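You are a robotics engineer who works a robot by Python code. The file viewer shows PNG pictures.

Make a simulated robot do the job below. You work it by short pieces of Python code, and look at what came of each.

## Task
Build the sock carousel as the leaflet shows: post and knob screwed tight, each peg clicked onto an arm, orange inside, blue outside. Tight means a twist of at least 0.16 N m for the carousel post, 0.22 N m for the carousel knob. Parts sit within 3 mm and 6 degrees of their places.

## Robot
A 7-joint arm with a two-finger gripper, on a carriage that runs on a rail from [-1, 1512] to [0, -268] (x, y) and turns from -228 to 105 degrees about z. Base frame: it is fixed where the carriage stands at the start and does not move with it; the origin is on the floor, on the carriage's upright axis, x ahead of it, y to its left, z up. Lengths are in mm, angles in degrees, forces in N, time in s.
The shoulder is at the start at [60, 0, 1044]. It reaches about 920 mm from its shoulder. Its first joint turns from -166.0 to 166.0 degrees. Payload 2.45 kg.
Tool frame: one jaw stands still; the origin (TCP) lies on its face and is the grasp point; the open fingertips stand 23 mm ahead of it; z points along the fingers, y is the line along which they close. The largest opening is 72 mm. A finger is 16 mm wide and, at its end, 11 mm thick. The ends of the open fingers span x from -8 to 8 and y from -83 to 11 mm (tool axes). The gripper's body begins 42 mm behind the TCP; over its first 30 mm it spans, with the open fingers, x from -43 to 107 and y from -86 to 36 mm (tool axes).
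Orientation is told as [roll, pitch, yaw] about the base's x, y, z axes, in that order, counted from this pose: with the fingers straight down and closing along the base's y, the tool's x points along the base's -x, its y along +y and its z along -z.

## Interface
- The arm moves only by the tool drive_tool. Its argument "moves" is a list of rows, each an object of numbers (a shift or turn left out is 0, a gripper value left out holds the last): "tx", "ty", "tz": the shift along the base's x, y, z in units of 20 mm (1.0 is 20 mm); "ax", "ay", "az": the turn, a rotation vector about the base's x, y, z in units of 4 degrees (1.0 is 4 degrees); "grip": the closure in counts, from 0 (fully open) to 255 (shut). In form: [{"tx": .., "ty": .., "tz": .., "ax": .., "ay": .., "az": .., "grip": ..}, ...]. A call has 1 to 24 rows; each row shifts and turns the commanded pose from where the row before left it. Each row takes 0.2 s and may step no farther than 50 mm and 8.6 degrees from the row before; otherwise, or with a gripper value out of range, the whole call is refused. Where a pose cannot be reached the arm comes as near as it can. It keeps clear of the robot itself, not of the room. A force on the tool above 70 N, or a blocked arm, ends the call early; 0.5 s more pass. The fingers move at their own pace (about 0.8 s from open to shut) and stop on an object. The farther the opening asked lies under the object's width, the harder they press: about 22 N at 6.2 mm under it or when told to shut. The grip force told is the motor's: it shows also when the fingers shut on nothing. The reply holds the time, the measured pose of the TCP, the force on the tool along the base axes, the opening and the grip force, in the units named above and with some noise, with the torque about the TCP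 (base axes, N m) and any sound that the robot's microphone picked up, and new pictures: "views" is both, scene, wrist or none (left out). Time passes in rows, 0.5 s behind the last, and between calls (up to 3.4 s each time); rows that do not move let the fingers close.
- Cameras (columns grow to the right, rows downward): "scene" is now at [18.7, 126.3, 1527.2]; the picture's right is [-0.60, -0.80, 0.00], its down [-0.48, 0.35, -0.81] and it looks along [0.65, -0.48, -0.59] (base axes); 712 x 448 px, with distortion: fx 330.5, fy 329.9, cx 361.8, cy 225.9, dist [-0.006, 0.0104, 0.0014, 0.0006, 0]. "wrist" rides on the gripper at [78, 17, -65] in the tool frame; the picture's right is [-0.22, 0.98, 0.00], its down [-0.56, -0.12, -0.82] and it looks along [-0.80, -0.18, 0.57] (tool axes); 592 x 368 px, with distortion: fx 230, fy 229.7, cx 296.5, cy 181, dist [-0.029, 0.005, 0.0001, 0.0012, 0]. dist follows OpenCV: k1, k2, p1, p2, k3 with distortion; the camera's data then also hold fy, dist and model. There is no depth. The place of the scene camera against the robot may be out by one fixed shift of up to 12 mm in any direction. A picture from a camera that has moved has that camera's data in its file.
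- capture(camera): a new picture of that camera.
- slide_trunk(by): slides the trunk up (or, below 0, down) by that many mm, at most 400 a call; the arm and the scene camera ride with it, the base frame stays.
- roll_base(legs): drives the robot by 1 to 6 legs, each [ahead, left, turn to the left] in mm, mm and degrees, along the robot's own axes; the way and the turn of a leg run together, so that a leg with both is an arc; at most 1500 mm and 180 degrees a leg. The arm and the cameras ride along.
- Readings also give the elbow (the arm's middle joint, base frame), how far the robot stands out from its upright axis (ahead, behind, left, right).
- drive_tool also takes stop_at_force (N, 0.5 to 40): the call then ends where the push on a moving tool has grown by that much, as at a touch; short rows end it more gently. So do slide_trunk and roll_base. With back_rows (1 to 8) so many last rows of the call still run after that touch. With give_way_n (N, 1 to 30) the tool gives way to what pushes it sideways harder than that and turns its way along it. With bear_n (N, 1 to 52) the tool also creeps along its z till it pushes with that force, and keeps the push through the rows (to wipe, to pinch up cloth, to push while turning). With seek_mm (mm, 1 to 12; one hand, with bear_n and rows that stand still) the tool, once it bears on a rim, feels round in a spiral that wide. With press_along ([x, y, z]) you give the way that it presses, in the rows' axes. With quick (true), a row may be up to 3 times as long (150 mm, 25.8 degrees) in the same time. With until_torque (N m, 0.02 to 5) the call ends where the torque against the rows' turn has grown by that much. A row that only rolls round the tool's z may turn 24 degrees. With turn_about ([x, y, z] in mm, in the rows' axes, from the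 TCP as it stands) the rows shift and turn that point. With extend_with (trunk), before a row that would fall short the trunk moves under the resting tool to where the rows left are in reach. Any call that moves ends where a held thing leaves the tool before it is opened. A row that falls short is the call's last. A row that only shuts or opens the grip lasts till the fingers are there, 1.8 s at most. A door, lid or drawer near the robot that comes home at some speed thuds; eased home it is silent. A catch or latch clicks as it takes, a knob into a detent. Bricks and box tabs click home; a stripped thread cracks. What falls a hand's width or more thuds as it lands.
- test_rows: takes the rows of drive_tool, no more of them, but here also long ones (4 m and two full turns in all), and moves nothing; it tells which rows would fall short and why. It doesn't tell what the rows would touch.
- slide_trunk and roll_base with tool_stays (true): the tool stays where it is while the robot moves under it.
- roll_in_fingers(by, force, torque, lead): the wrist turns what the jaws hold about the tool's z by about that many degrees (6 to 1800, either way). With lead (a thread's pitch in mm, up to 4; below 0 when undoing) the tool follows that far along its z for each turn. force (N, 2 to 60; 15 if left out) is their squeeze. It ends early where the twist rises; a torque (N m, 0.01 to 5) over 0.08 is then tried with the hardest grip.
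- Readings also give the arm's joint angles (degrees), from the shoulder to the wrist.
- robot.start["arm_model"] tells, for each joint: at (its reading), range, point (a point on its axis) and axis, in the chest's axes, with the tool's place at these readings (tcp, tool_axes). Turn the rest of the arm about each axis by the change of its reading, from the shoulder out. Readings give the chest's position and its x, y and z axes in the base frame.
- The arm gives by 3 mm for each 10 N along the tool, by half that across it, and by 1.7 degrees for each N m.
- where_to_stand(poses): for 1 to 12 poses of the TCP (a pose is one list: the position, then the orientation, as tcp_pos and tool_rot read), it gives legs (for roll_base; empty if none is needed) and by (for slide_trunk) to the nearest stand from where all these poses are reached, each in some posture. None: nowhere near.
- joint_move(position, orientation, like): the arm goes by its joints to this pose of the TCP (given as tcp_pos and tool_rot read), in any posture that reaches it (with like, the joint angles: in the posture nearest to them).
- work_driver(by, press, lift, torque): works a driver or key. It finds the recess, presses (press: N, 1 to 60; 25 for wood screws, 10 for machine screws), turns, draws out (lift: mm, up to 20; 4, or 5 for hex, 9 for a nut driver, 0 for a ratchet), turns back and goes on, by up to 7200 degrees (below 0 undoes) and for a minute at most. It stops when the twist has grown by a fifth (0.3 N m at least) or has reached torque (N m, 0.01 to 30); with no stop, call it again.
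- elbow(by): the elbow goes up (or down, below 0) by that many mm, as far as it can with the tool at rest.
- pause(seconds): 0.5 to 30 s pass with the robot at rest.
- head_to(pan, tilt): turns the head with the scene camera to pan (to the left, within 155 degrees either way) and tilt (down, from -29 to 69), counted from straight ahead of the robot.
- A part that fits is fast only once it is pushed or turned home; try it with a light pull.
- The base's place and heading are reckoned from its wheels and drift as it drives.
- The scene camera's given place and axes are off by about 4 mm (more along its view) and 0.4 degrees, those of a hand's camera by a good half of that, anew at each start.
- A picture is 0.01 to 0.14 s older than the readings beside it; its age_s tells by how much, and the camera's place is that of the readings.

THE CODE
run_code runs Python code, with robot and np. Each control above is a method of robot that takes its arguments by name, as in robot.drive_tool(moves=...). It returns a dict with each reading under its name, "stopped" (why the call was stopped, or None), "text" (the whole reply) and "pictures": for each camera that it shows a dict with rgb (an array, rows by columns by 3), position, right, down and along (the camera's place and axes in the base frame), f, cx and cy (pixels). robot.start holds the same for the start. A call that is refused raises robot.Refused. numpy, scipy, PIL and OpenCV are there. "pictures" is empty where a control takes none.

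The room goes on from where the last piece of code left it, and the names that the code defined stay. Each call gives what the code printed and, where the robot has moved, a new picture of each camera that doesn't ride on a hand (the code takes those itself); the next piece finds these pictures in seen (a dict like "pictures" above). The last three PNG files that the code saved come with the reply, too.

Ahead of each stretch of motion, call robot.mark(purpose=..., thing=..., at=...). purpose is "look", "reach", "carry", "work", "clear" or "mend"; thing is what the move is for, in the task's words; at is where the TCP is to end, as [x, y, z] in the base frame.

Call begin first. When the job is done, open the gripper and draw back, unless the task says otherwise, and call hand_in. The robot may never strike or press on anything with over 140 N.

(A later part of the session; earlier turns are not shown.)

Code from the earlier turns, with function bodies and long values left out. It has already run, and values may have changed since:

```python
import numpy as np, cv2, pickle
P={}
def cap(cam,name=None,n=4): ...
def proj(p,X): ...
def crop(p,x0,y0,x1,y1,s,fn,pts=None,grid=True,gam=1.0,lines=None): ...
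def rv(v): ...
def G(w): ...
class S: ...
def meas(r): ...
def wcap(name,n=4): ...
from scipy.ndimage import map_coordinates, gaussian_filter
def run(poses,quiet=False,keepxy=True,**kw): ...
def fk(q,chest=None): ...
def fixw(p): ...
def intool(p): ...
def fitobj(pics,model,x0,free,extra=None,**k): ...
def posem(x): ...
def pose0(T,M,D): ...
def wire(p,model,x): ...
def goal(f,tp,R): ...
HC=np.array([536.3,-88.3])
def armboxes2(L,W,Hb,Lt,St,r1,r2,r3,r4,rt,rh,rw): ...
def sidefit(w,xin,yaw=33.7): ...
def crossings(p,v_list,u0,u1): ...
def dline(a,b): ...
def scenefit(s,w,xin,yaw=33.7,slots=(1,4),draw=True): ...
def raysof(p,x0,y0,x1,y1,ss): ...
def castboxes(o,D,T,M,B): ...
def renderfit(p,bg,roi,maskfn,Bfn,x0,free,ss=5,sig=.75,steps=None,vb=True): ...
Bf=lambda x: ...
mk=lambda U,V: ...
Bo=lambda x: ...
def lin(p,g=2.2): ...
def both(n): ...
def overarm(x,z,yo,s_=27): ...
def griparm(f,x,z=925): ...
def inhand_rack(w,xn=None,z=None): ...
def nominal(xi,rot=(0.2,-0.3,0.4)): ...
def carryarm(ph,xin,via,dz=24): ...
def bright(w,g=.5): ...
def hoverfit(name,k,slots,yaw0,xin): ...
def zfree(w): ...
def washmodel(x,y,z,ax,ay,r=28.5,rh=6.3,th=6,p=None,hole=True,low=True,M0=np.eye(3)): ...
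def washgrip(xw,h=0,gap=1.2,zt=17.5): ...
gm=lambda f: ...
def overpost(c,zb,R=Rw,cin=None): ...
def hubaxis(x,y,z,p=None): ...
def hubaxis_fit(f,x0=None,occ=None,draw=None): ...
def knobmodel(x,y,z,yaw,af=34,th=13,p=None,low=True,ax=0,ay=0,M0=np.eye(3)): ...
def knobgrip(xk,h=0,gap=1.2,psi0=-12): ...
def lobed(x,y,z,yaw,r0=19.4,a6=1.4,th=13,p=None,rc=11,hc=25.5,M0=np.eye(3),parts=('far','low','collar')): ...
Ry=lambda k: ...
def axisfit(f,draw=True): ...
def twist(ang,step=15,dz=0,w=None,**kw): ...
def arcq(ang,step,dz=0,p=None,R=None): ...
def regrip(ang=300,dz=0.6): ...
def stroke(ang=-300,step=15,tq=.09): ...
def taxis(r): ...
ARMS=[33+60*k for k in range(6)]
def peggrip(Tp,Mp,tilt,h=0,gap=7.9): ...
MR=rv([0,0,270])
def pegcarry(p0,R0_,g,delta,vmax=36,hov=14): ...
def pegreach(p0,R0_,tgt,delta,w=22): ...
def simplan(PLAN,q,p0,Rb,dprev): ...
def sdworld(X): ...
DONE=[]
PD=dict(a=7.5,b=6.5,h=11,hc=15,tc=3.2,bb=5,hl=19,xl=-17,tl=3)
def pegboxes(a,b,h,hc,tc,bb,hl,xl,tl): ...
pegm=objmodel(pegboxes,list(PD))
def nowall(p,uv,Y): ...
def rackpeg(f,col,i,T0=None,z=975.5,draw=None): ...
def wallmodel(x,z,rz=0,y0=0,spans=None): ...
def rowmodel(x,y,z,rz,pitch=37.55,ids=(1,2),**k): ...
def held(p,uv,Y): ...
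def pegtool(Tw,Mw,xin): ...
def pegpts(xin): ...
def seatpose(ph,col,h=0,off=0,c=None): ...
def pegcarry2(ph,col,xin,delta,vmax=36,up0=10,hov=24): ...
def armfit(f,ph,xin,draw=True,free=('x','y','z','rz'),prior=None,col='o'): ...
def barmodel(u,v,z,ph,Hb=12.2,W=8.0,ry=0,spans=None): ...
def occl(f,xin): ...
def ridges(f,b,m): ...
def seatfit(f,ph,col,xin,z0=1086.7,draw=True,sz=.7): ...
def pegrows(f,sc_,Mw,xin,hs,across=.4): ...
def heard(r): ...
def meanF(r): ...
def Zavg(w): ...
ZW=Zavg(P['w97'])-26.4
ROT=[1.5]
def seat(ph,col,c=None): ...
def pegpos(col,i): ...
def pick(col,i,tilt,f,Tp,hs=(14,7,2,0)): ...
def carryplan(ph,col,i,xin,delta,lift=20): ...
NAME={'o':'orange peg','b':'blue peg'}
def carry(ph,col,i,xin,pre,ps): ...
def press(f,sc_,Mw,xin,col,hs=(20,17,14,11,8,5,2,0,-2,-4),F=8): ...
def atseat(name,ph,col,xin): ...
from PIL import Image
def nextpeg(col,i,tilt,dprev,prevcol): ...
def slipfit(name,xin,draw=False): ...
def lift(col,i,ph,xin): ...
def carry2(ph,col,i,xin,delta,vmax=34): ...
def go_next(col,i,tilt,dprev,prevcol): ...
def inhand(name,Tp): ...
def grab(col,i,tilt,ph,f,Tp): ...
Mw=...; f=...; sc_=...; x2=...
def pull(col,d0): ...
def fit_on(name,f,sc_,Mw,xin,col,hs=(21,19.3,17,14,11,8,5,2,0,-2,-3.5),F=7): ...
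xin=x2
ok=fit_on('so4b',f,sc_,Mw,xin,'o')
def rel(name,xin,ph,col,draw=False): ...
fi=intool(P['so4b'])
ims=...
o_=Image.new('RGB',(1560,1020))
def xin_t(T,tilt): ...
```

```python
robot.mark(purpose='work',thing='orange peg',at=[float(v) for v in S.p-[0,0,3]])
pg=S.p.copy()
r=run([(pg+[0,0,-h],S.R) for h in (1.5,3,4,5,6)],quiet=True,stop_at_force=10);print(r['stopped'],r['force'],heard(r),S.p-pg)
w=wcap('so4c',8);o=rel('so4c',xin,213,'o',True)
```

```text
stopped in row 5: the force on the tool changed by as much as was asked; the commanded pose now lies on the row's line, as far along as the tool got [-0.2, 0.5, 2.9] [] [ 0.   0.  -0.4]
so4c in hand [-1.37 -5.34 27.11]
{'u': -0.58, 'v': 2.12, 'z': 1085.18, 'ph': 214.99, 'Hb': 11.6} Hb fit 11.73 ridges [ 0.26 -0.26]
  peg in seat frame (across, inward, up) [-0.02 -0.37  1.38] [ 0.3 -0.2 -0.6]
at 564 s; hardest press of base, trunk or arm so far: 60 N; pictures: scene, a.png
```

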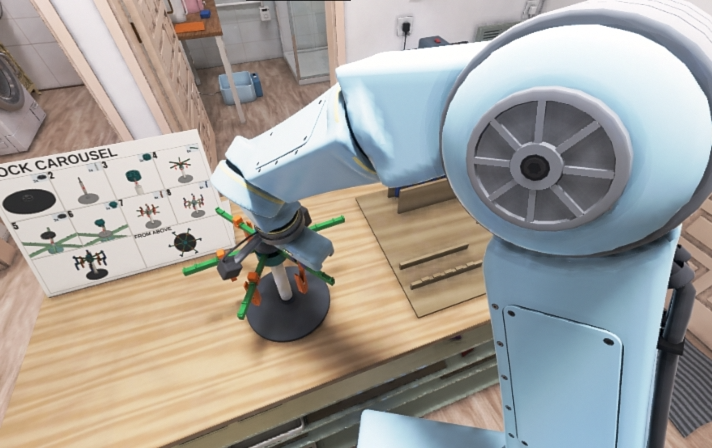

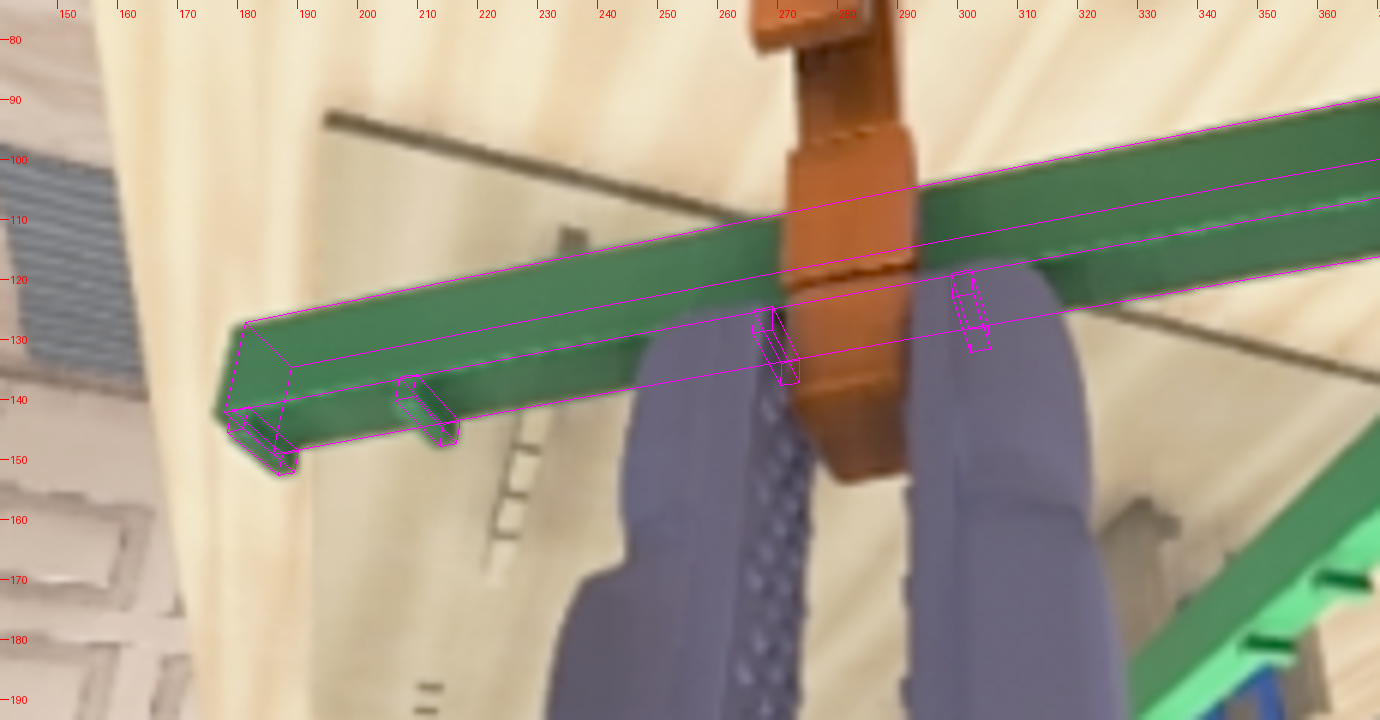

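```python
from PIL import ImageDraw
def rect(name,xin,h=0,rng=(-75,65),wd=14,s=11):
    w=P[name];fi=intool(w);Ti,Mi_=posem(xin)
    yy,xx=np.meshgrid(np.arange(rng[0],rng[1],1/s),np.arange(-wd,wd,1/s))
    X=np.c_[xx.ravel(),yy.ravel(),np.full(xx.size,h)]@Mi_.T+Ti;uv=proj(fi,X)
    im=np.stack([map_coordinates(w['rgb'][...,c].astype(float),[uv[:,1],uv[:,0]],order=3).reshape(xx.shape) for c in range(3)],2)
    im=Image.fromarray((255*np.clip(im/255,0,1)**.7).astype(np.uint8));d=ImageDraw.Draw(im)
    for y in (-62,-44,-9,9,52):
        u=(y-rng[0])*s;d.line([(u,0),(u,50)],fill=(255,0,255));d.line([(u,2*wd*s-50),(u,2*wd*s)],fill=(255,0,255))
    for x in (-4,4): d.line([(0,(x+wd)*s),(60,(x+wd)*s)],fill=(255,0,0));d.line([(im.size[0]-400,(x+wd)*s),(im.size[0]-340,(x+wd)*s)],fill=(255,0,0))
    d.text((5,5),name,fill=(0,0,0));return im
L=[('so1b',(-.03,-5.39,26.05),0),('so3b',(1.3,-5.34,26.67),4),('m33p',(-.13,-5.5,26.5),0),('so4c',(-1.37,-5.33,27.1),9)]
ims=[rect(n,xin_t(T,tl)) for n,T,tl in L]
o_=Image.new('RGB',(ims[0].size[0],sum(i.size[1] for i in ims)));[o_.paste(im,(0,im.size[1]*i)) for i,im in enumerate(ims)];o_.save('b.png')
```

```text
at 564 s; hardest press of base, trunk or arm so far: 60 N; pictures: b.png
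```

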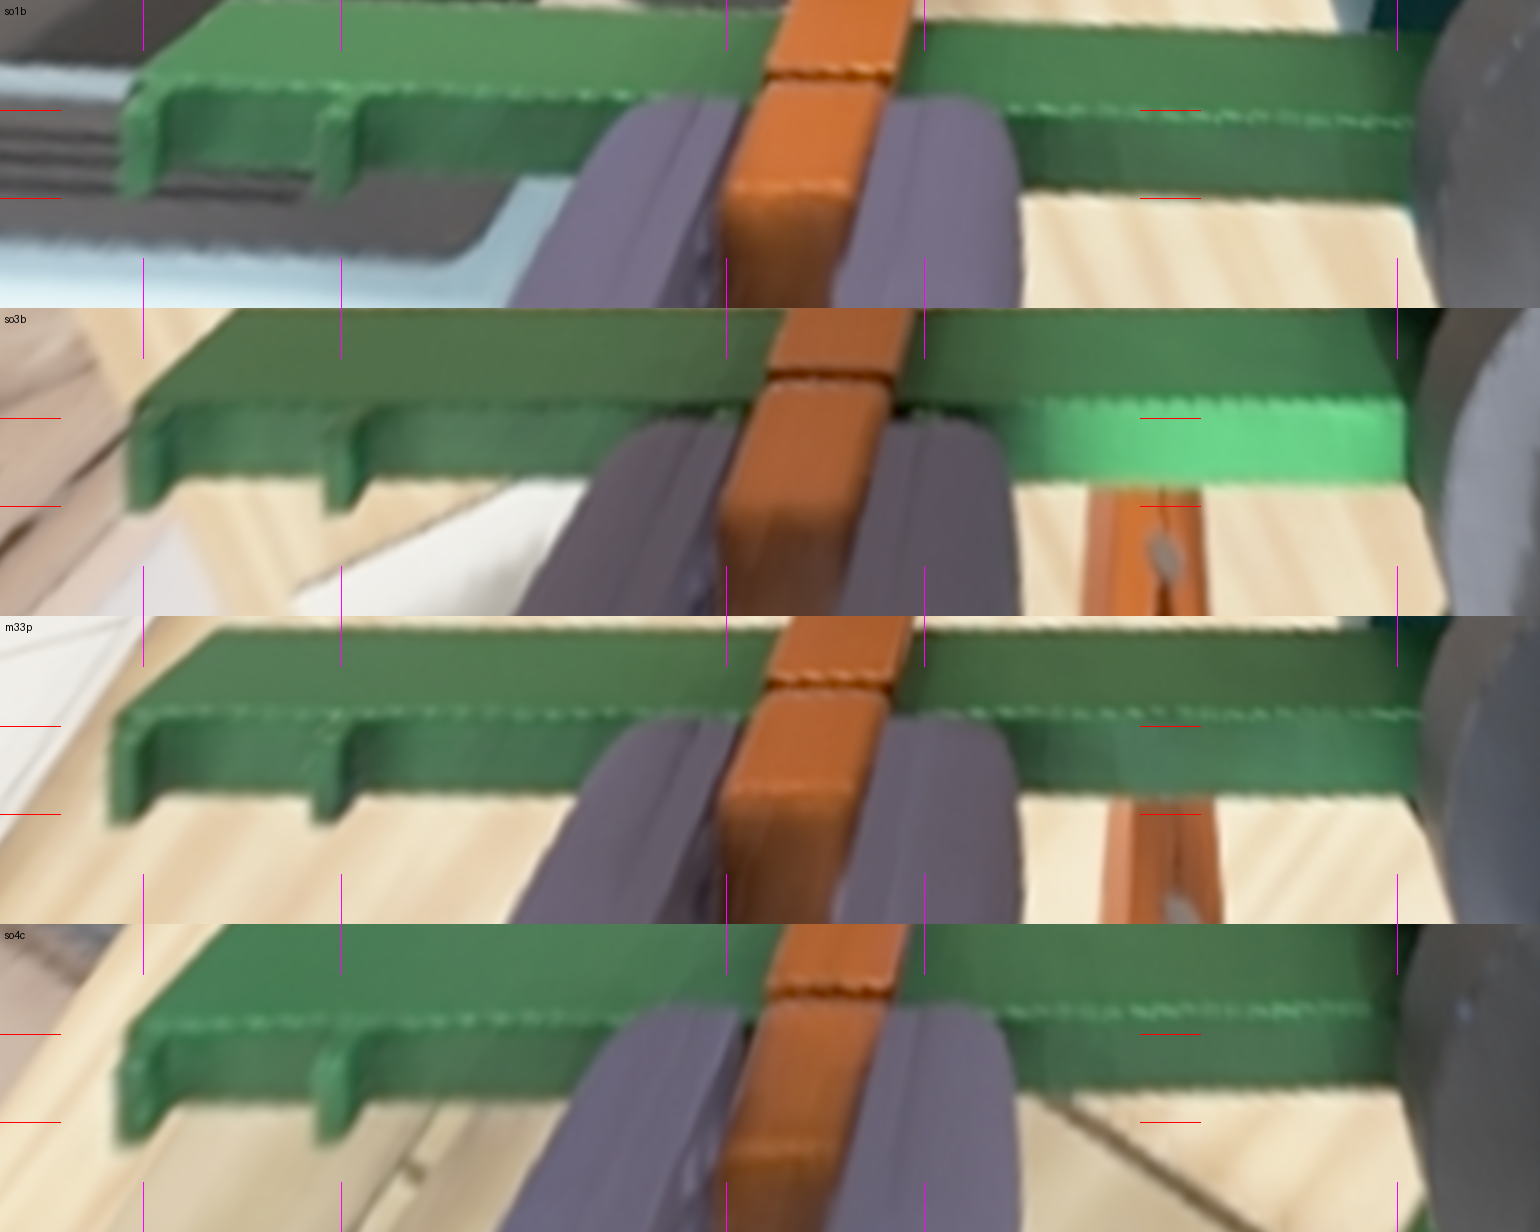

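```python
for n,T,tl in L+[('so2b',(-.46,-5.27,28.6),0),('so4b',(-1.37,-5.33,27.1),9),('so4',(-1.37,-5.33,27.1),9),('so3',(1.3,-5.34,26.67),4),('so1',(-.03,-5.39,26.05),0)]:
    w=P[n];f_=fixw(w);d=(f_['R']@np.array(T));print(n,'peg z',round(Zavg(w)+d[2],2),'| parts',np.round([f_['t'][2]+d[2],fk(w['q'])[0][2]+d[2],w['tcp'][0][2]+d[2],w['cmd'][0][2]+d[2]],1),'| xy',(w['cmd'][0]+d)[:2].round(1),(f_['t']+d)[:2].round(1), 'r',np.linalg.norm((w['cmd'][0]+d)[:2]-HC).round(1))
crop(fixw(P['so4c']),250,90,330,160,16,'a.png',gam=.6)
s=cap('scene','s213',8);crop(s,240,220,350,310,10,'b.png',gam=.7)
```

```text
so1b peg z 1098.29 | parts [1098.6 1098.3 1098.  1095.6] | xy [465.7 -49.4] [464.1 -49.7] r 80.7
so3b peg z 1098.87 | parts [1098.8 1099.5 1098.3 1098.3] | xy [ 610.2 -122.2] [ 610.5 -123.8] r 81.3
m33p peg z 1098.33 | parts [1098.5 1098.8 1097.7 1096.4] | xy [603.8 -42. ] [604.7 -41.8] r 81.9
so4c peg z 1099.24 | parts [1098.2 1100.2 1099.3 1099.3] | xy [ 470.8 -133. ] [ 471.3 -136.4] r 79.3
so2b peg z 1099.87 | parts [1099.5 1100.  1100.1 1100.1] | xy [605.1 -41.6] [605.2 -42.8] r 83.2
so4b peg z 1099.51 | parts [1098.5 1100.3 1099.7 1099.7] | xy [ 470.8 -133. ] [ 470.8 -136.3] r 79.3
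so4 peg z 1122.71 | parts [1121.5 1123.4 1123.2 1122.3] | xy [ 467.2 -130.7] [ 466.6 -130.9] r 81.1
so3 peg z 1122.14 | parts [1122.5 1121.8 1122.1 1122.3] | xy [ 608.1 -126. ] [ 608.8 -128.1] r 81.1
so1 peg z 1121.78 | parts [1121.2 1122.4 1121.8 1122.3] | xy [464.9 -49.6] [464.4 -51.5] r 81.2
at 564 s; hardest press of base, trunk or arm so far: 60 N; pictures: a.png, b.png
```

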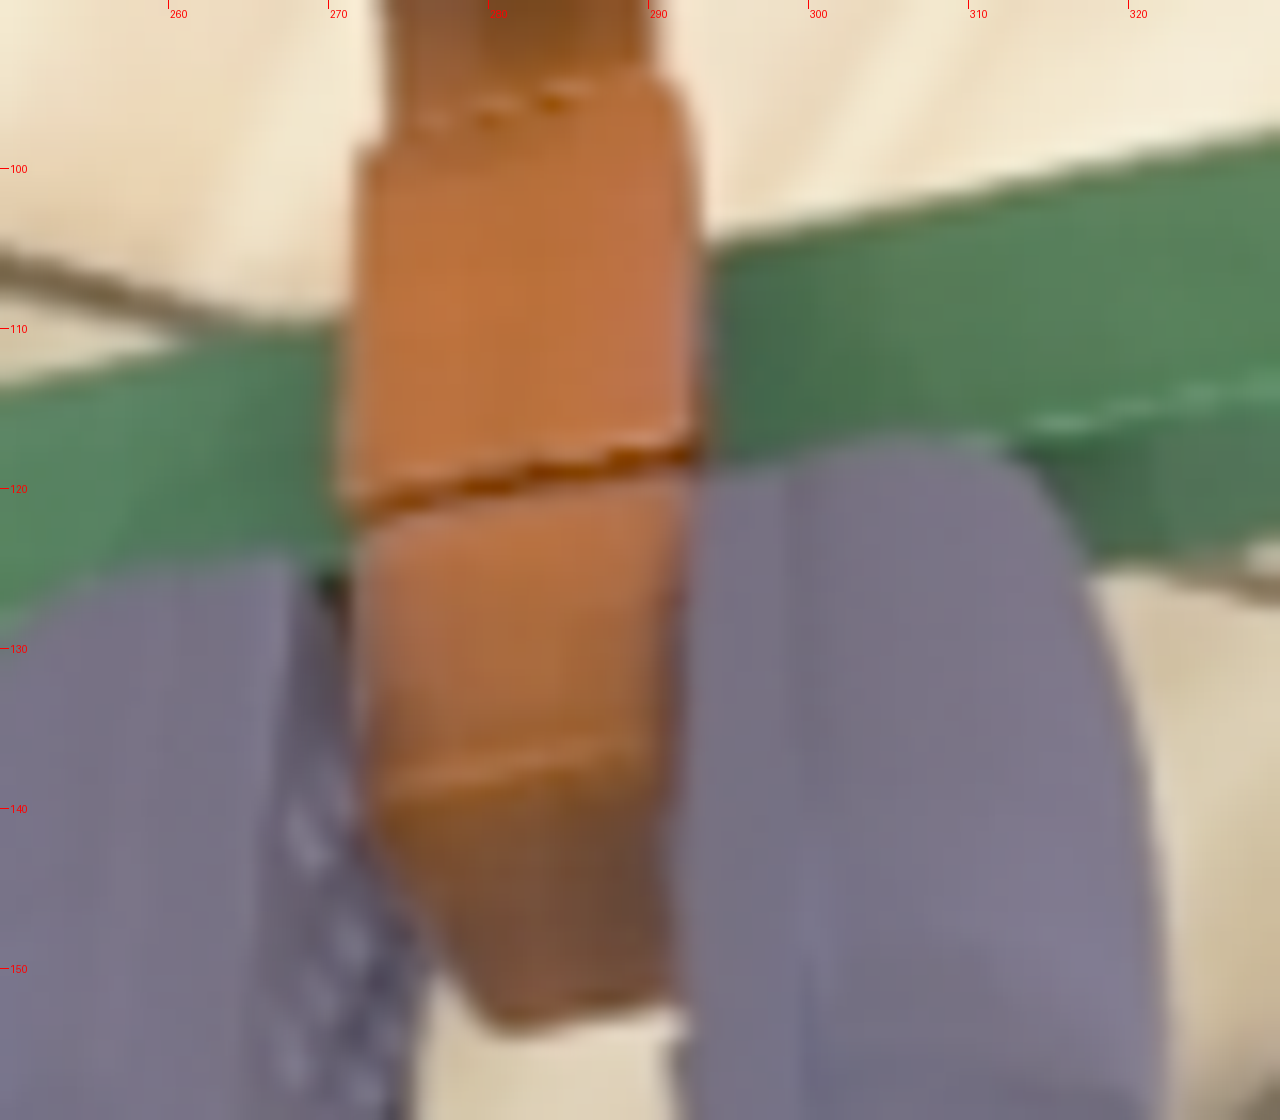

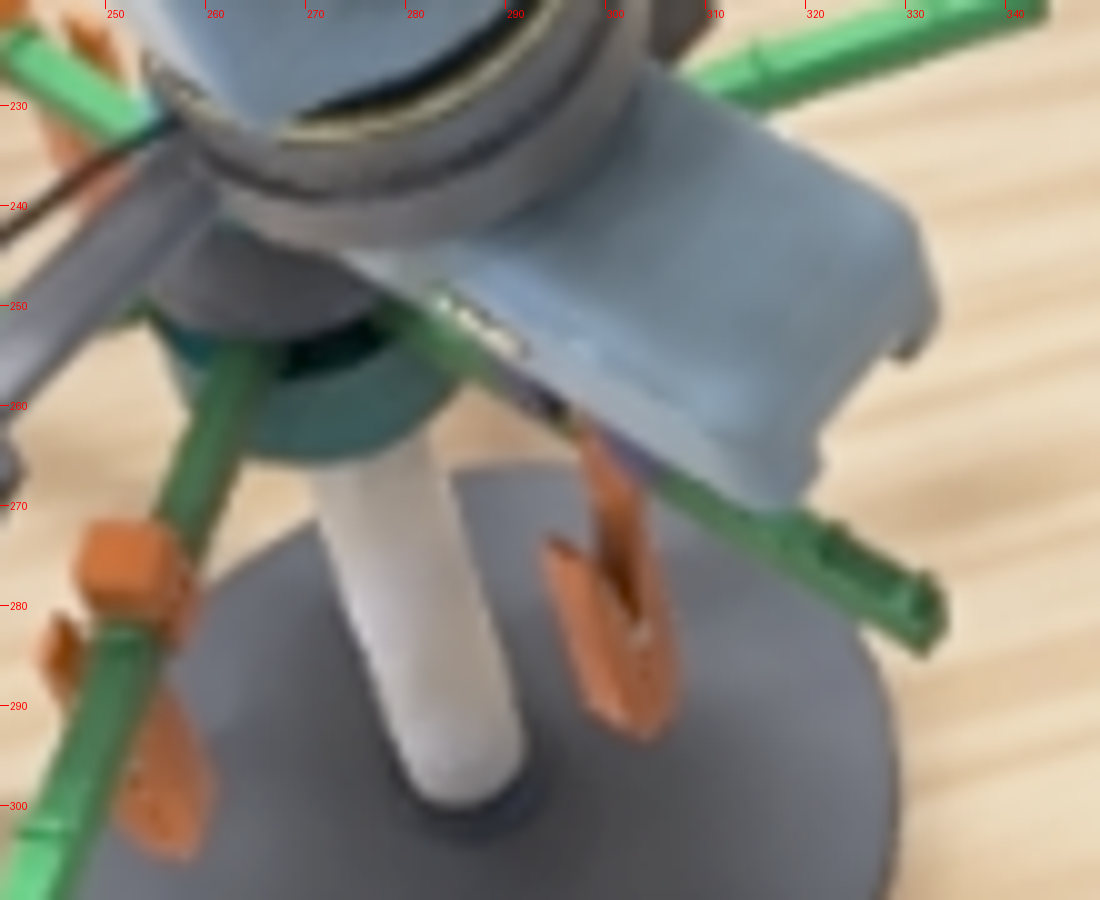

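```python
pg=S.p.copy();inw=rv([0,0,215])@[-1,0,0];p2=pg+inw*1.2
robot.mark(purpose='mend',thing='orange peg',at=[float(v) for v in p2-[0,0,2]])
r=run([(pg+[0,0,2.5],S.R),((pg+p2)/2+[0,0,4.5],S.R),(p2+[0,0,4.5],S.R)],quiet=True);print(r['stopped'],r['force'],heard(r))
r=run([(p2+[0,0,h],S.R) for h in (2.5,.5,-1,-2.5,-3.5,-4.5)],quiet=True,stop_at_force=7);print(r['stopped'],r['force'],heard(r),S.p-pg,meas(r)[0]-pg)
w=wcap('so4d',8);o=rel('so4d',xin,213,'o',True)
```

```text
None [-1.8, 0.4, 0.2] []
stopped in row 5: the force on the tool changed by as much as was asked; the commanded pose now lies on the row's line, as far along as the tool got [-2.6, -1.1, 1.1] ['snap'] [0.98 0.69 0.4 ] [ 0.3  -0.06  0.4 ]
so4d in hand [-1.36 -5.35 27.11]
{'u': -1.59, 'v': 0.11, 'z': 1086.5, 'ph': 215.43, 'Hb': 11.6} Hb fit 11.77 ridges [ 0.06 -0.06]
  peg in seat frame (across, inward, up) [-0.82  0.05  2.01] [-0.1 -0.2 -1.1]
at 566 s; hardest press of base, trunk or arm so far: 60 N; pictures: scene, a.png
```

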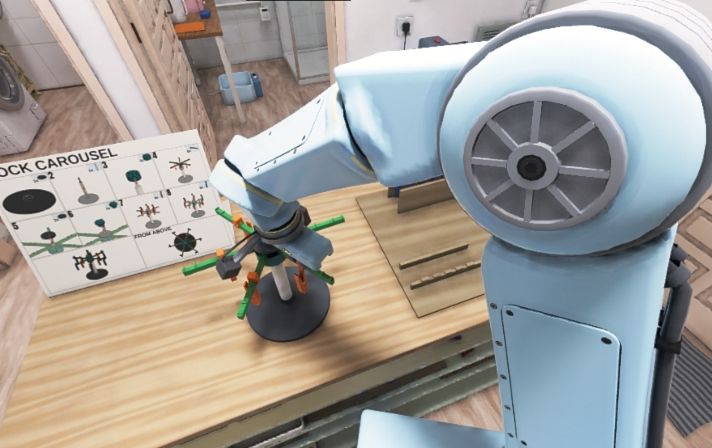

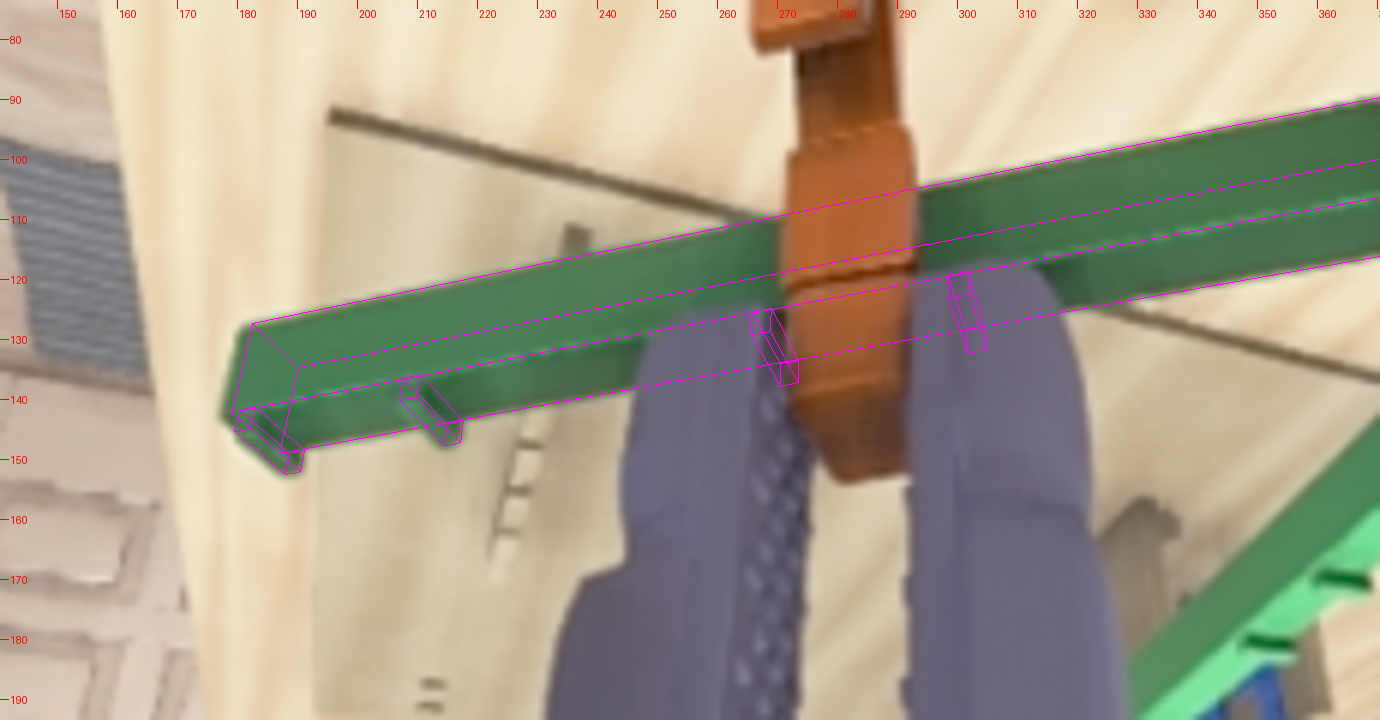

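```python
def pull(col,d0,F0=None):
    robot.mark(purpose='work',thing=NAME[col],at=[float(v) for v in S.p+[0,0,d0]])
    tot=0;lat=np.zeros(2) if F0 is None else np.clip(np.array(F0[:2])/9,-.4,.4)*(np.hypot(*F0[:2])>1.5)
    for it in range(6):
        d=d0 if it==0 else min(1.0,max(.35,(F+1.2)/3.6));p=S.p+np.r_[lat*(it==0),d];tot+=d
        r=run([(p,S.R)]*3,quiet=True);F=(meanF(r)[2]+r['force'][2])/2;print('  up',round(tot,2),'F',meanF(r),r['force'],heard(r))
        if heard(r): return False
        if F<-.75: return True
    return False
ok=pull('o',.9,r['force']);print(ok)
if ok:
    DONE.append(('o',213));f,Tp=nextpeg('o',5,14,55,'o')
```

```text
up 0.9 F [-2.88 -1.33  0.65] [-2.9, -1.5, 1.9] []
  up 1.59 F [-1.31 -1.38 -1.6 ] [-1.8, -1.9, -2.0] []
True
rows 20 end q [ 10.  62.  24.  49. -36.  70. -42.] | margins [126.  56. 123.  38. 127.  93.  92.] | min|j6| 62.0 | elbow z 1263.0 | err 0.0
clear {'hub': (44.4, 0), 'knob': (38.9, 0), 'wallo': (25.0, 15), 'pego5': (12.7, 15), 'arm213': (37.3, 0), 'ono213': (27.3, 0)}
released 20.2 [0.3, 0.1, 0.2] []
None [] [9.7, 62.5, 23.3, 47.2, -35.2, 71.4, -43.3]
{'x': 700.7, 'y': -651.51} med 0.23 n 74
[ 700.7  -651.51  975.72] to go [ -2.03  -0.92 -24.43]
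at 572 s; hardest press of base, trunk or arm so far: 60 N; pictures: scene, a.png
```

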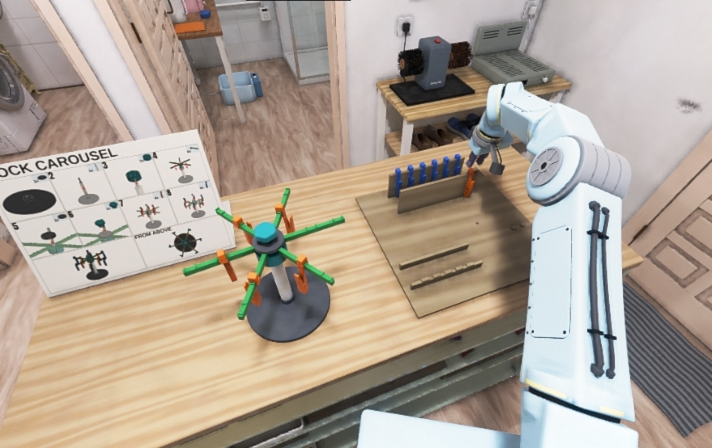

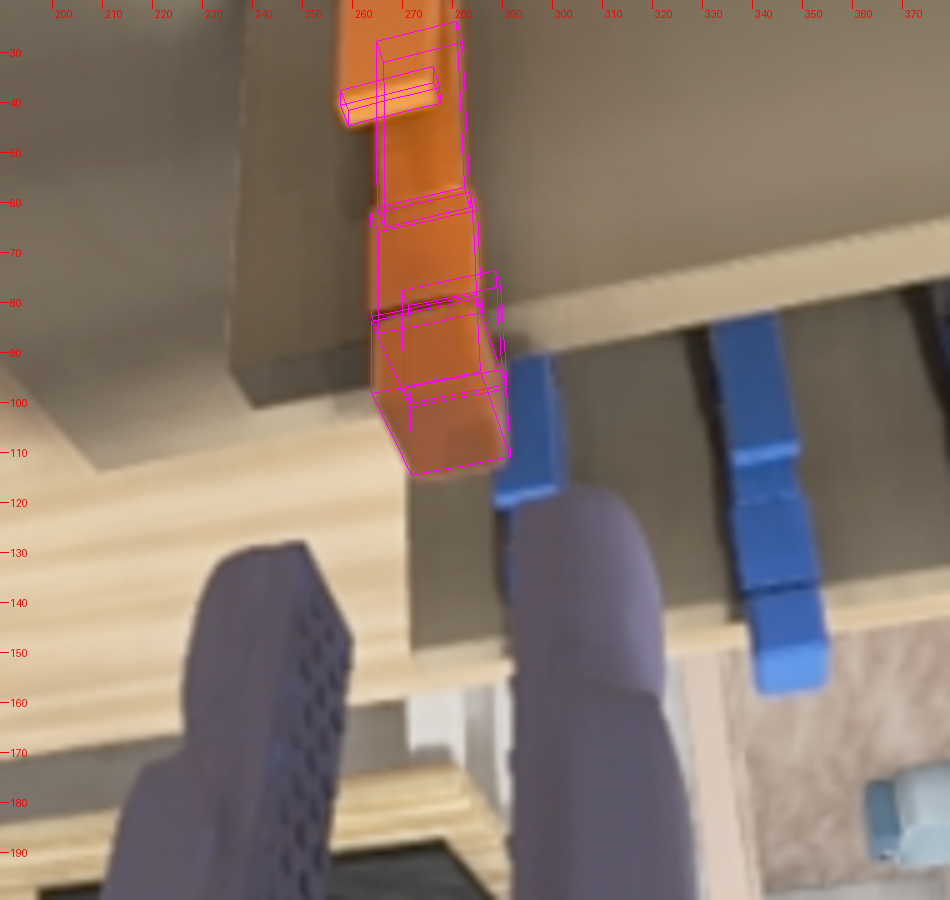

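```python
for n in ('po1','po2','po3','po4','po5'):
    w=P[n];f_=fixw(w);f_['gw']=w['gw'];i=int(n[2])
    x_=pose0(np.r_[pegpos('o',i)[:2]+[1,0],975.6+f_['t'][2]-Zavg(w)],np.eye(3),PD);x_,e=fitobj([f_],pegm,x_,['x','y'],rng=(5,3,2),extra=nowall,verbose=False,minstr=2,chan=[1,0,-1]);x_,e=fitobj([f_],pegm,x_,['x','y','z'],rng=(1.5,1.2,1),extra=nowall,verbose=False,minstr=2)
    print(n,'f,fk,tcp - cmd',np.round([f_['t']-w['cmd'][0],fk(w['q'])[0]-w['cmd'][0],w['tcp'][0]-w['cmd'][0]],1).tolist(),'free fit rel to cmd',(posem(x_)[0]-f_['t']+w['cmd'][0]).round(1))
```

```text
po1 f,fk,tcp - cmd [[0.3, -0.7, -0.3], [-0.1, 1.4, -2.2], [0.6, -0.5, -0.8]] free fit rel to cmd [ 699.6 -498.5  977. ]
po2 f,fk,tcp - cmd [[1.3, -1.5, -0.1], [0.4, 0.8, 0.2], [-0.5, -0.9, 0.3]] free fit rel to cmd [ 699.2 -535.5  976.2]
po3 f,fk,tcp - cmd [[-1.9, -2.1, -1.5], [-1.7, -0.2, -1.4], [-2.0, -1.1, -1.2]] free fit rel to cmd [ 701.9 -572.4  977.3]
po4 f,fk,tcp - cmd [[-0.0, -2.5, -1.0], [0.2, -1.0, 0.8], [0.7, -1.5, 0.8]] free fit rel to cmd [ 697.8 -609.7  977.3]
po5 f,fk,tcp - cmd [[1.9, -1.1, 2.5], [1.6, 1.2, 2.6], [-0.0, 0.5, 2.3]] free fit rel to cmd [ 696.6 -649.7  975.4]
at 572 s; hardest press of base, trunk or arm so far: 60 N; pictures: none, as the robot has not moved
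```

```python
def grab(col,i,tilt,ph,f,Tp,two=True):
    n='p%s%d'%(col,i)
    if two:
        r=run([goal(f,*peggrip(Tp,MR,tilt,h=h,gap=7.2)) for h in (15,9,5)],quiet=True,stop_at_force=4);print(r['stopped'],r['force'])
        if r['stopped']: return None,None
        w=wcap(n+'m',8);f=fixw(w);f['gw']=w['gw'];xp=rackpeg(f,col,i,T0=Tp,z=ZW+f['t'][2]-Zavg(w));Tp=posem(xp)[0];print('to go',peggrip(Tp,MR,tilt,gap=6.7)[0]-f['t'],'zerr',Zavg(w)-S.p[2])
        ps=[goal(f,*peggrip(Tp,MR,tilt,h=h,gap=6.7)) for h in (2,0)]
    else: ps=[goal(f,*peggrip(Tp,MR,tilt,h=h,gap=6.8)) for h in (14,7,2,0)]
    r=run(ps,quiet=True,stop_at_force=4);print(r['stopped'],r['force'],heard(r))
    if r['stopped']: return None,None
    r=run([(S.p,S.R,0)],quiet=True);print('closed',r['grip_width'],r['force'],heard(r))
    xin=inhand(n+'g',Tp);ref=slipfit(n+'g',xin);print('ref',ref)
    r=lift(col,i,ph,xin);print('slip',slipfit(n+'l',xin,True)-ref)
    g=peggrip(np.zeros(3),MR,tilt,gap=5.3);print('expected',g[1].T@-g[0]);return xin,ref
xin,ref=grab('o',5,14,273,f,Tp)
```

```text
None [-0.1, -0.6, 0.0]
{'x': 699.96, 'y': -650.19} med 0.12 n 56
to go [-0.63  0.36 -3.13] zerr 0.6177876350034239
None [0.1, 0.3, -1.0] []
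closed 10.9 [-0.1, 0.4, 0.2] []
{'x': 701.32, 'y': -650.43} med 0.22 n 52
in hand [-1.33 -5.32 27.67]
ref [-1.11 -5.23 27.3 ]
lift None [0.5, -0.3, -0.8] 10.9 []
slip [ 0.13  0.19 -0.17]
expected [-0.35 -5.3  27.38]
at 576 s; hardest press of base, trunk or arm so far: 60 N; pictures: scene, a.png
```

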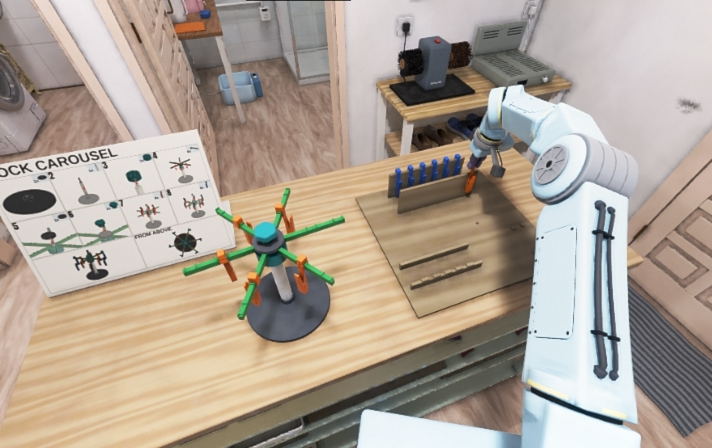

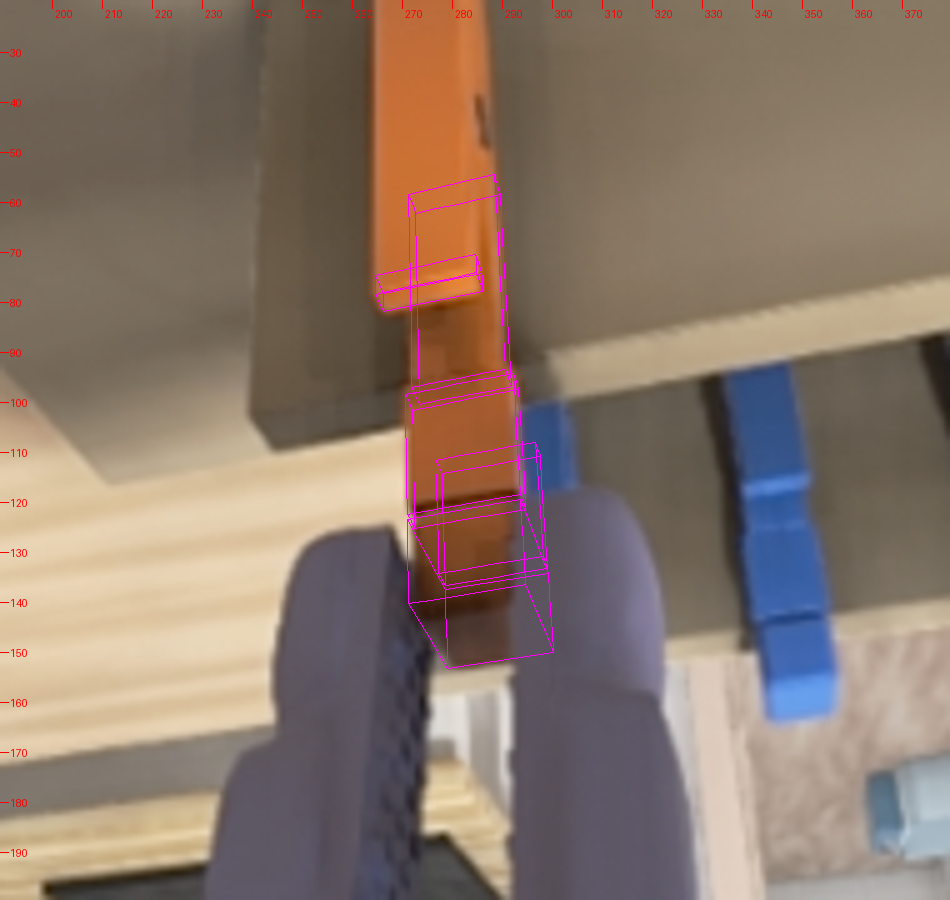

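```python
xin=pose0(np.array([-1.2,-5.3,27.6]),posem(xin)[1],PD);ROT[0]=1.5
r=carry2(273,'o',5,xin,4.5)
if r:
    f,sc_,Mw,x2=atseat('so5',273,'o',xin);print('slip',slipfit('so5',xin)-ref,'err',fk(P['so5']['q'])[0]-S.p,meas(r)[0]-S.p,f['t']-S.p)
```

```text
rows 22 end q [-20.  20.  32. 107. -34.  51.  16.] | margins [144.  57. 113.  40. 129.  85. 129.] | min|j6| 51.0 | elbow z 1273.0 | err 0.0
clear {'hub': (40.1, 21), 'knob': (41.7, 21), 'wallo': (28.5, 0), 'arm273': (25.9, 21)}
clear {'wallo': (5.4, 0), 'arm273': (1.5, 20), 'ono213': (43.5, 18)}
NOT RUN
at 576 s; hardest press of base, trunk or arm so far: 60 N; pictures: none, as the robot has not moved
```

```python
ARMS[:]=[34.3,94.5,154,215,274.3,334.3]
r=carry2(273,'o',5,xin,4.5)
if r:
    f,sc_,Mw,x2=atseat('so5',273,'o',xin);print('slip',slipfit('so5',xin)-ref,'err',fk(P['so5']['q'])[0]-S.p,meas(r)[0]-S.p,f['t']-S.p)
```

```text
rows 22 end q [-20.  20.  32. 107. -34.  51.  16.] | margins [144.  57. 113.  40. 129.  85. 129.] | min|j6| 51.0 | elbow z 1273.0 | err 0.0
clear {'hub': (40.1, 21), 'knob': (41.7, 21), 'wallo': (28.5, 0), 'arm274': (26.5, 21)}
clear {'wallo': (5.4, 0), 'arm274': (3.5, 20), 'ono213': (43.5, 18)}
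None 10.9 [0.3, -0.2, 0.7] [] [-19.4, 20.7, 32.7, 106.7, -34.9, 50.9, 15.9]
in hand [-1.2 -5.3 27.6] -> [-0.28 -4.89 27.37]
{'u': -0.6, 'v': -0.76, 'z': 1086.94, 'ph': 274.21, 'Hb': 11.6} Hb fit 11.7 ridges [-0.06  0.05  0.01]
  peg in seat frame (across, inward, up) [-5.03 -0.33 22.91] [0.  0.2 0.5]
slip [-3.18 -1.3   7.55] err [-1.25 -0.06 -0.63] [-1.36 -0.48 -0.85] [-1.66 -0.27 -0.82]
at 581 s; hardest press of base, trunk or arm so far: 60 N; pictures: scene, a.png
```

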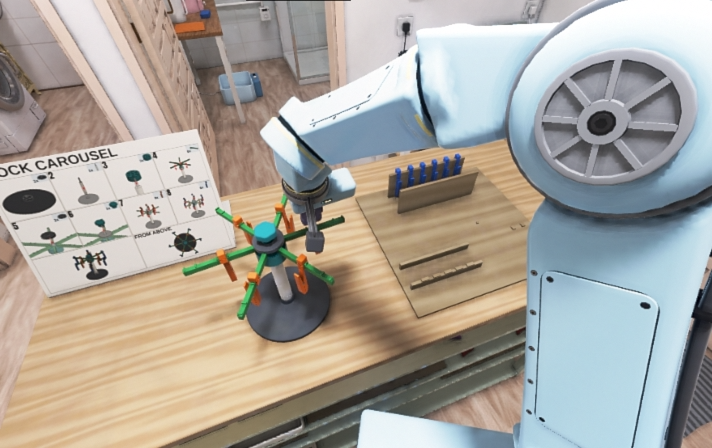

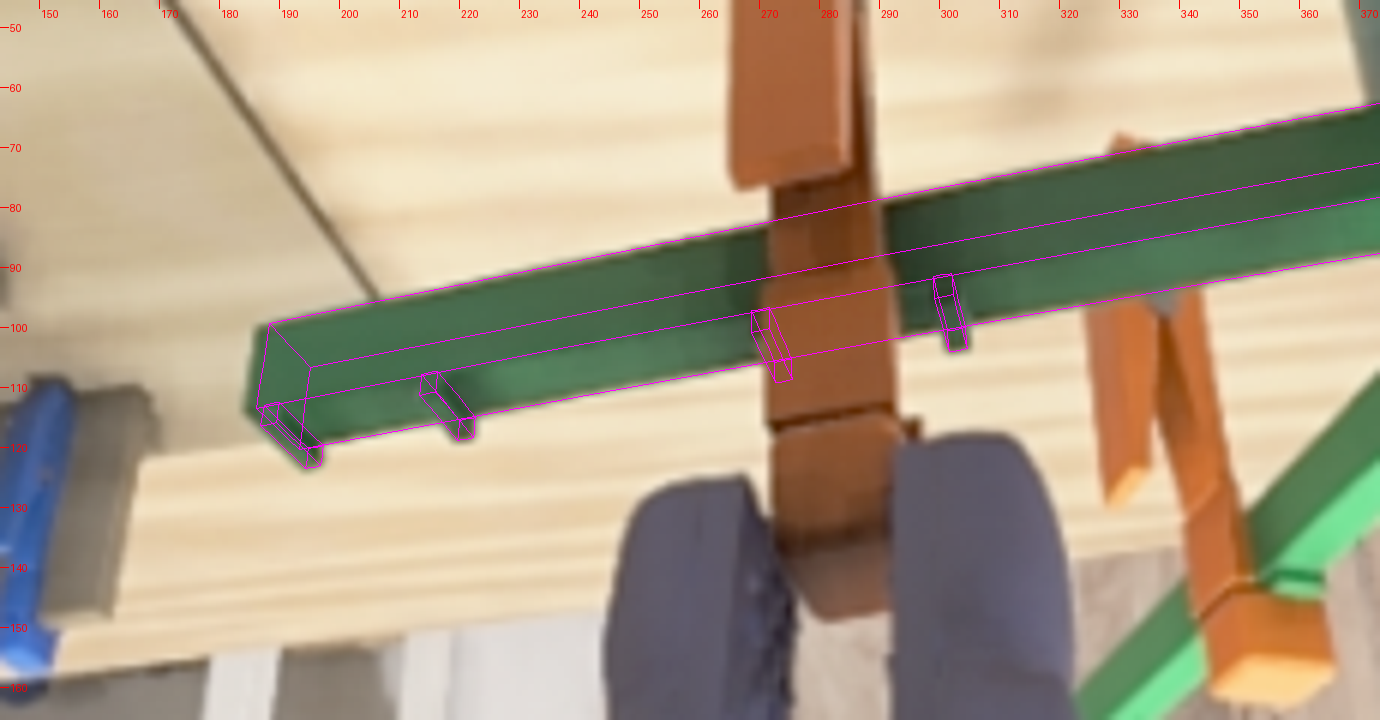

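```python
fi=intool(P['so5']);fi['gw']=P['so5']['gw'];Mi_=posem(xin)[1]
for z0,x0 in ((30,-1.2),(31,-1.5),(32,-2.5)):
    xs=pose0(np.array([x0,-5.3,z0]),Mi_,PD)
    x3,e=fitobj([fi],pegm,xs,['x','y','z'],extra=held,minstr=2,rng=(1.8,1.2,1))
    x4,e=fitobj([fi],pegm,x3,['x','y','z','ry'],extra=held,minstr=2,rng=(1.2,1))
crop(fi,230,40,330,170,9,'a.png',gam=.7,lines=wire(fi,pegm,x3))
ims=[Image.fromarray(P[k]['rgb'][0:170,240:330].astype(np.uint8)).resize((540,1020),Image.BICUBIC) for k in ('po5l','so5')]
o=Image.new('RGB',(1080,1020));[o.paste(im,(540*i,0)) for i,im in enumerate(ims)];o.point(lambda v:255*(v/255)**.7).save('b.png')
```

```text
{'x': -3.86, 'y': -6.37, 'z': 34.03} med 0.2 n 54
{'x': -2.58, 'y': -6.04, 'z': 31.95, 'ry': -2.98} med 0.16 n 55
{'x': 0.11, 'y': -4.97, 'z': 29.72} med 0.27 n 53
{'x': 0.29, 'y': -4.91, 'z': 29.61, 'ry': 0.1} med 0.22 n 53
{'x': -0.49, 'y': -5.17, 'z': 30.39} med 0.19 n 52
{'x': 0.3, 'y': -4.91, 'z': 29.59, 'ry': 0.08} med 0.22 n 53
at 581 s; hardest press of base, trunk or arm so far: 60 N; pictures: a.png, b.png
```

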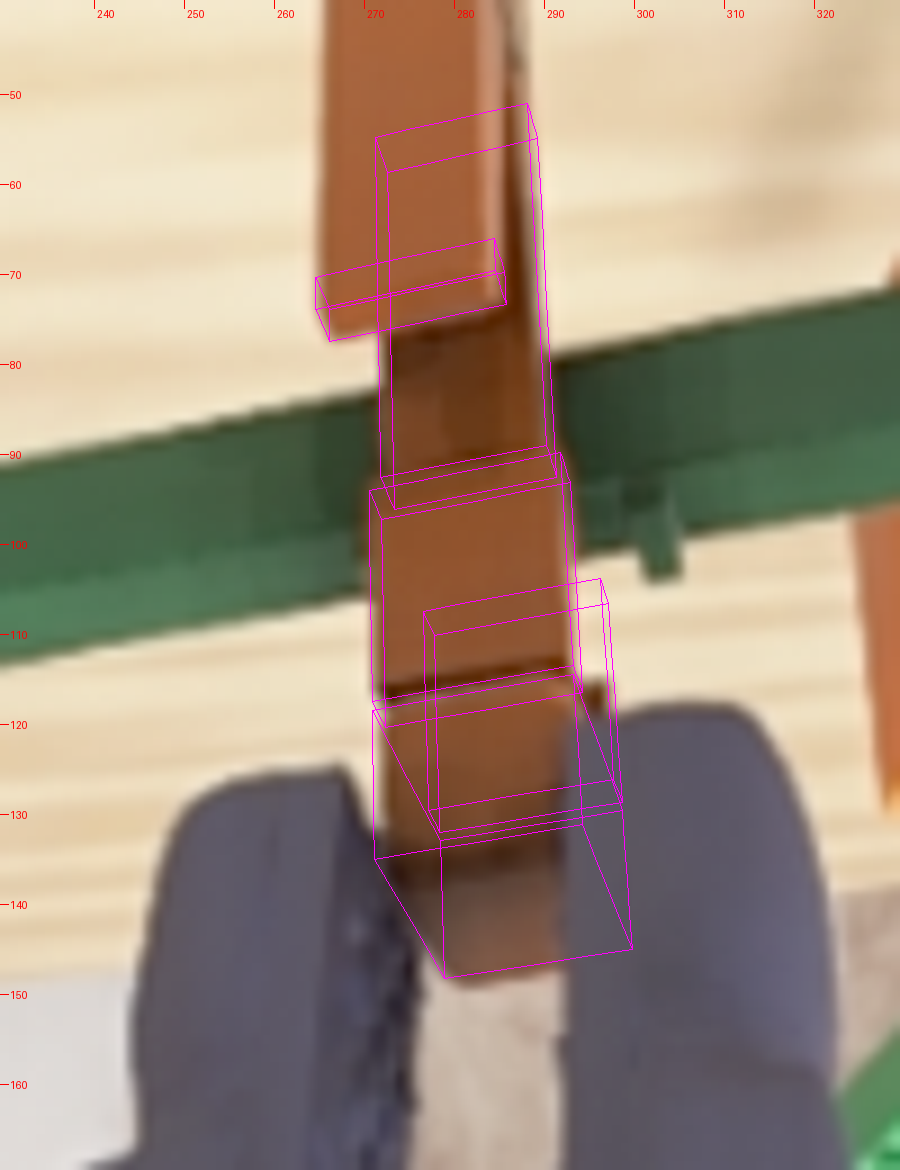

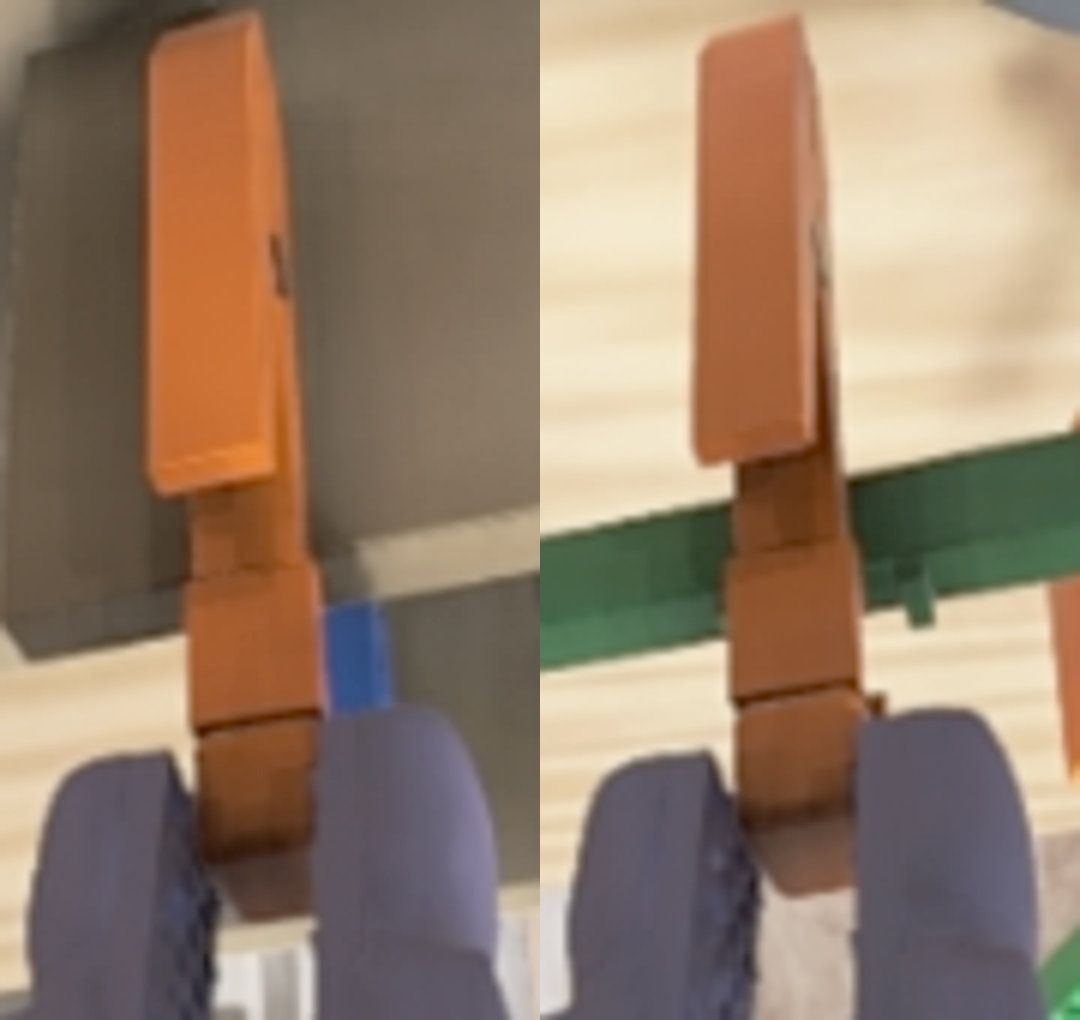

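```python
xin=pose0(np.array([-.4,-5.25,30.45]),Mi_,PD)
sc_,Mw=seatfit(f,274,'o',xin,z0=1086.7+f['t'][2]-Zavg(P['so5']),draw=False)
def fit_on(name,f,sc_,Mw,xin,col,hs=(21,19.3,17,14,11,8,5,2,0,-2,-3.5),F=6,inward=0):
    sc_=sc_+Mw@[0,inward,0];z_goal=pegrows(f,sc_,Mw,xin,(0,),across=0)[0][0]
    r=press(f,sc_,Mw,xin,col,hs=hs,F=F);print(S.p-z_goal,meas(r)[0]-z_goal)
    w=wcap(name,8);crop(fixw(w),190,50,380,200,5,'a.png',gam=.7)
    if heard(r)!=['snap']: return False
    return pull(col,max(r['force'][2],0)/2.3+.8,r['force'])
ok=fit_on('so5b',f,sc_,Mw,xin,'o',hs=(19.3,18.5,16.5,14,11,8,5,2,0,-2,-3.5));print(ok)
```

```text
{'u': -0.6, 'v': -0.76, 'z': 1086.93, 'ph': 274.21, 'Hb': 11.6} Hb fit 11.71 ridges [-0.06  0.05  0.01]
  peg in seat frame (across, inward, up) [-4.17 -0.69 19.96] [0.  0.2 0.5]
stopped in row 11: the force on the tool changed by as much as was asked; the commanded pose now lies on the row's line, as far along as the tool got [0.9, 0.7, 1.4] ['snap'] h 
[ 0.    0.   -0.07] [-1.11 -0.54 -0.07]
  up 1.41 F [ 0.5   0.87 -1.14] [0.9, 0.8, -1.9] []
True
at 585 s; hardest press of base, trunk or arm so far: 60 N; pictures: scene, a.png
```

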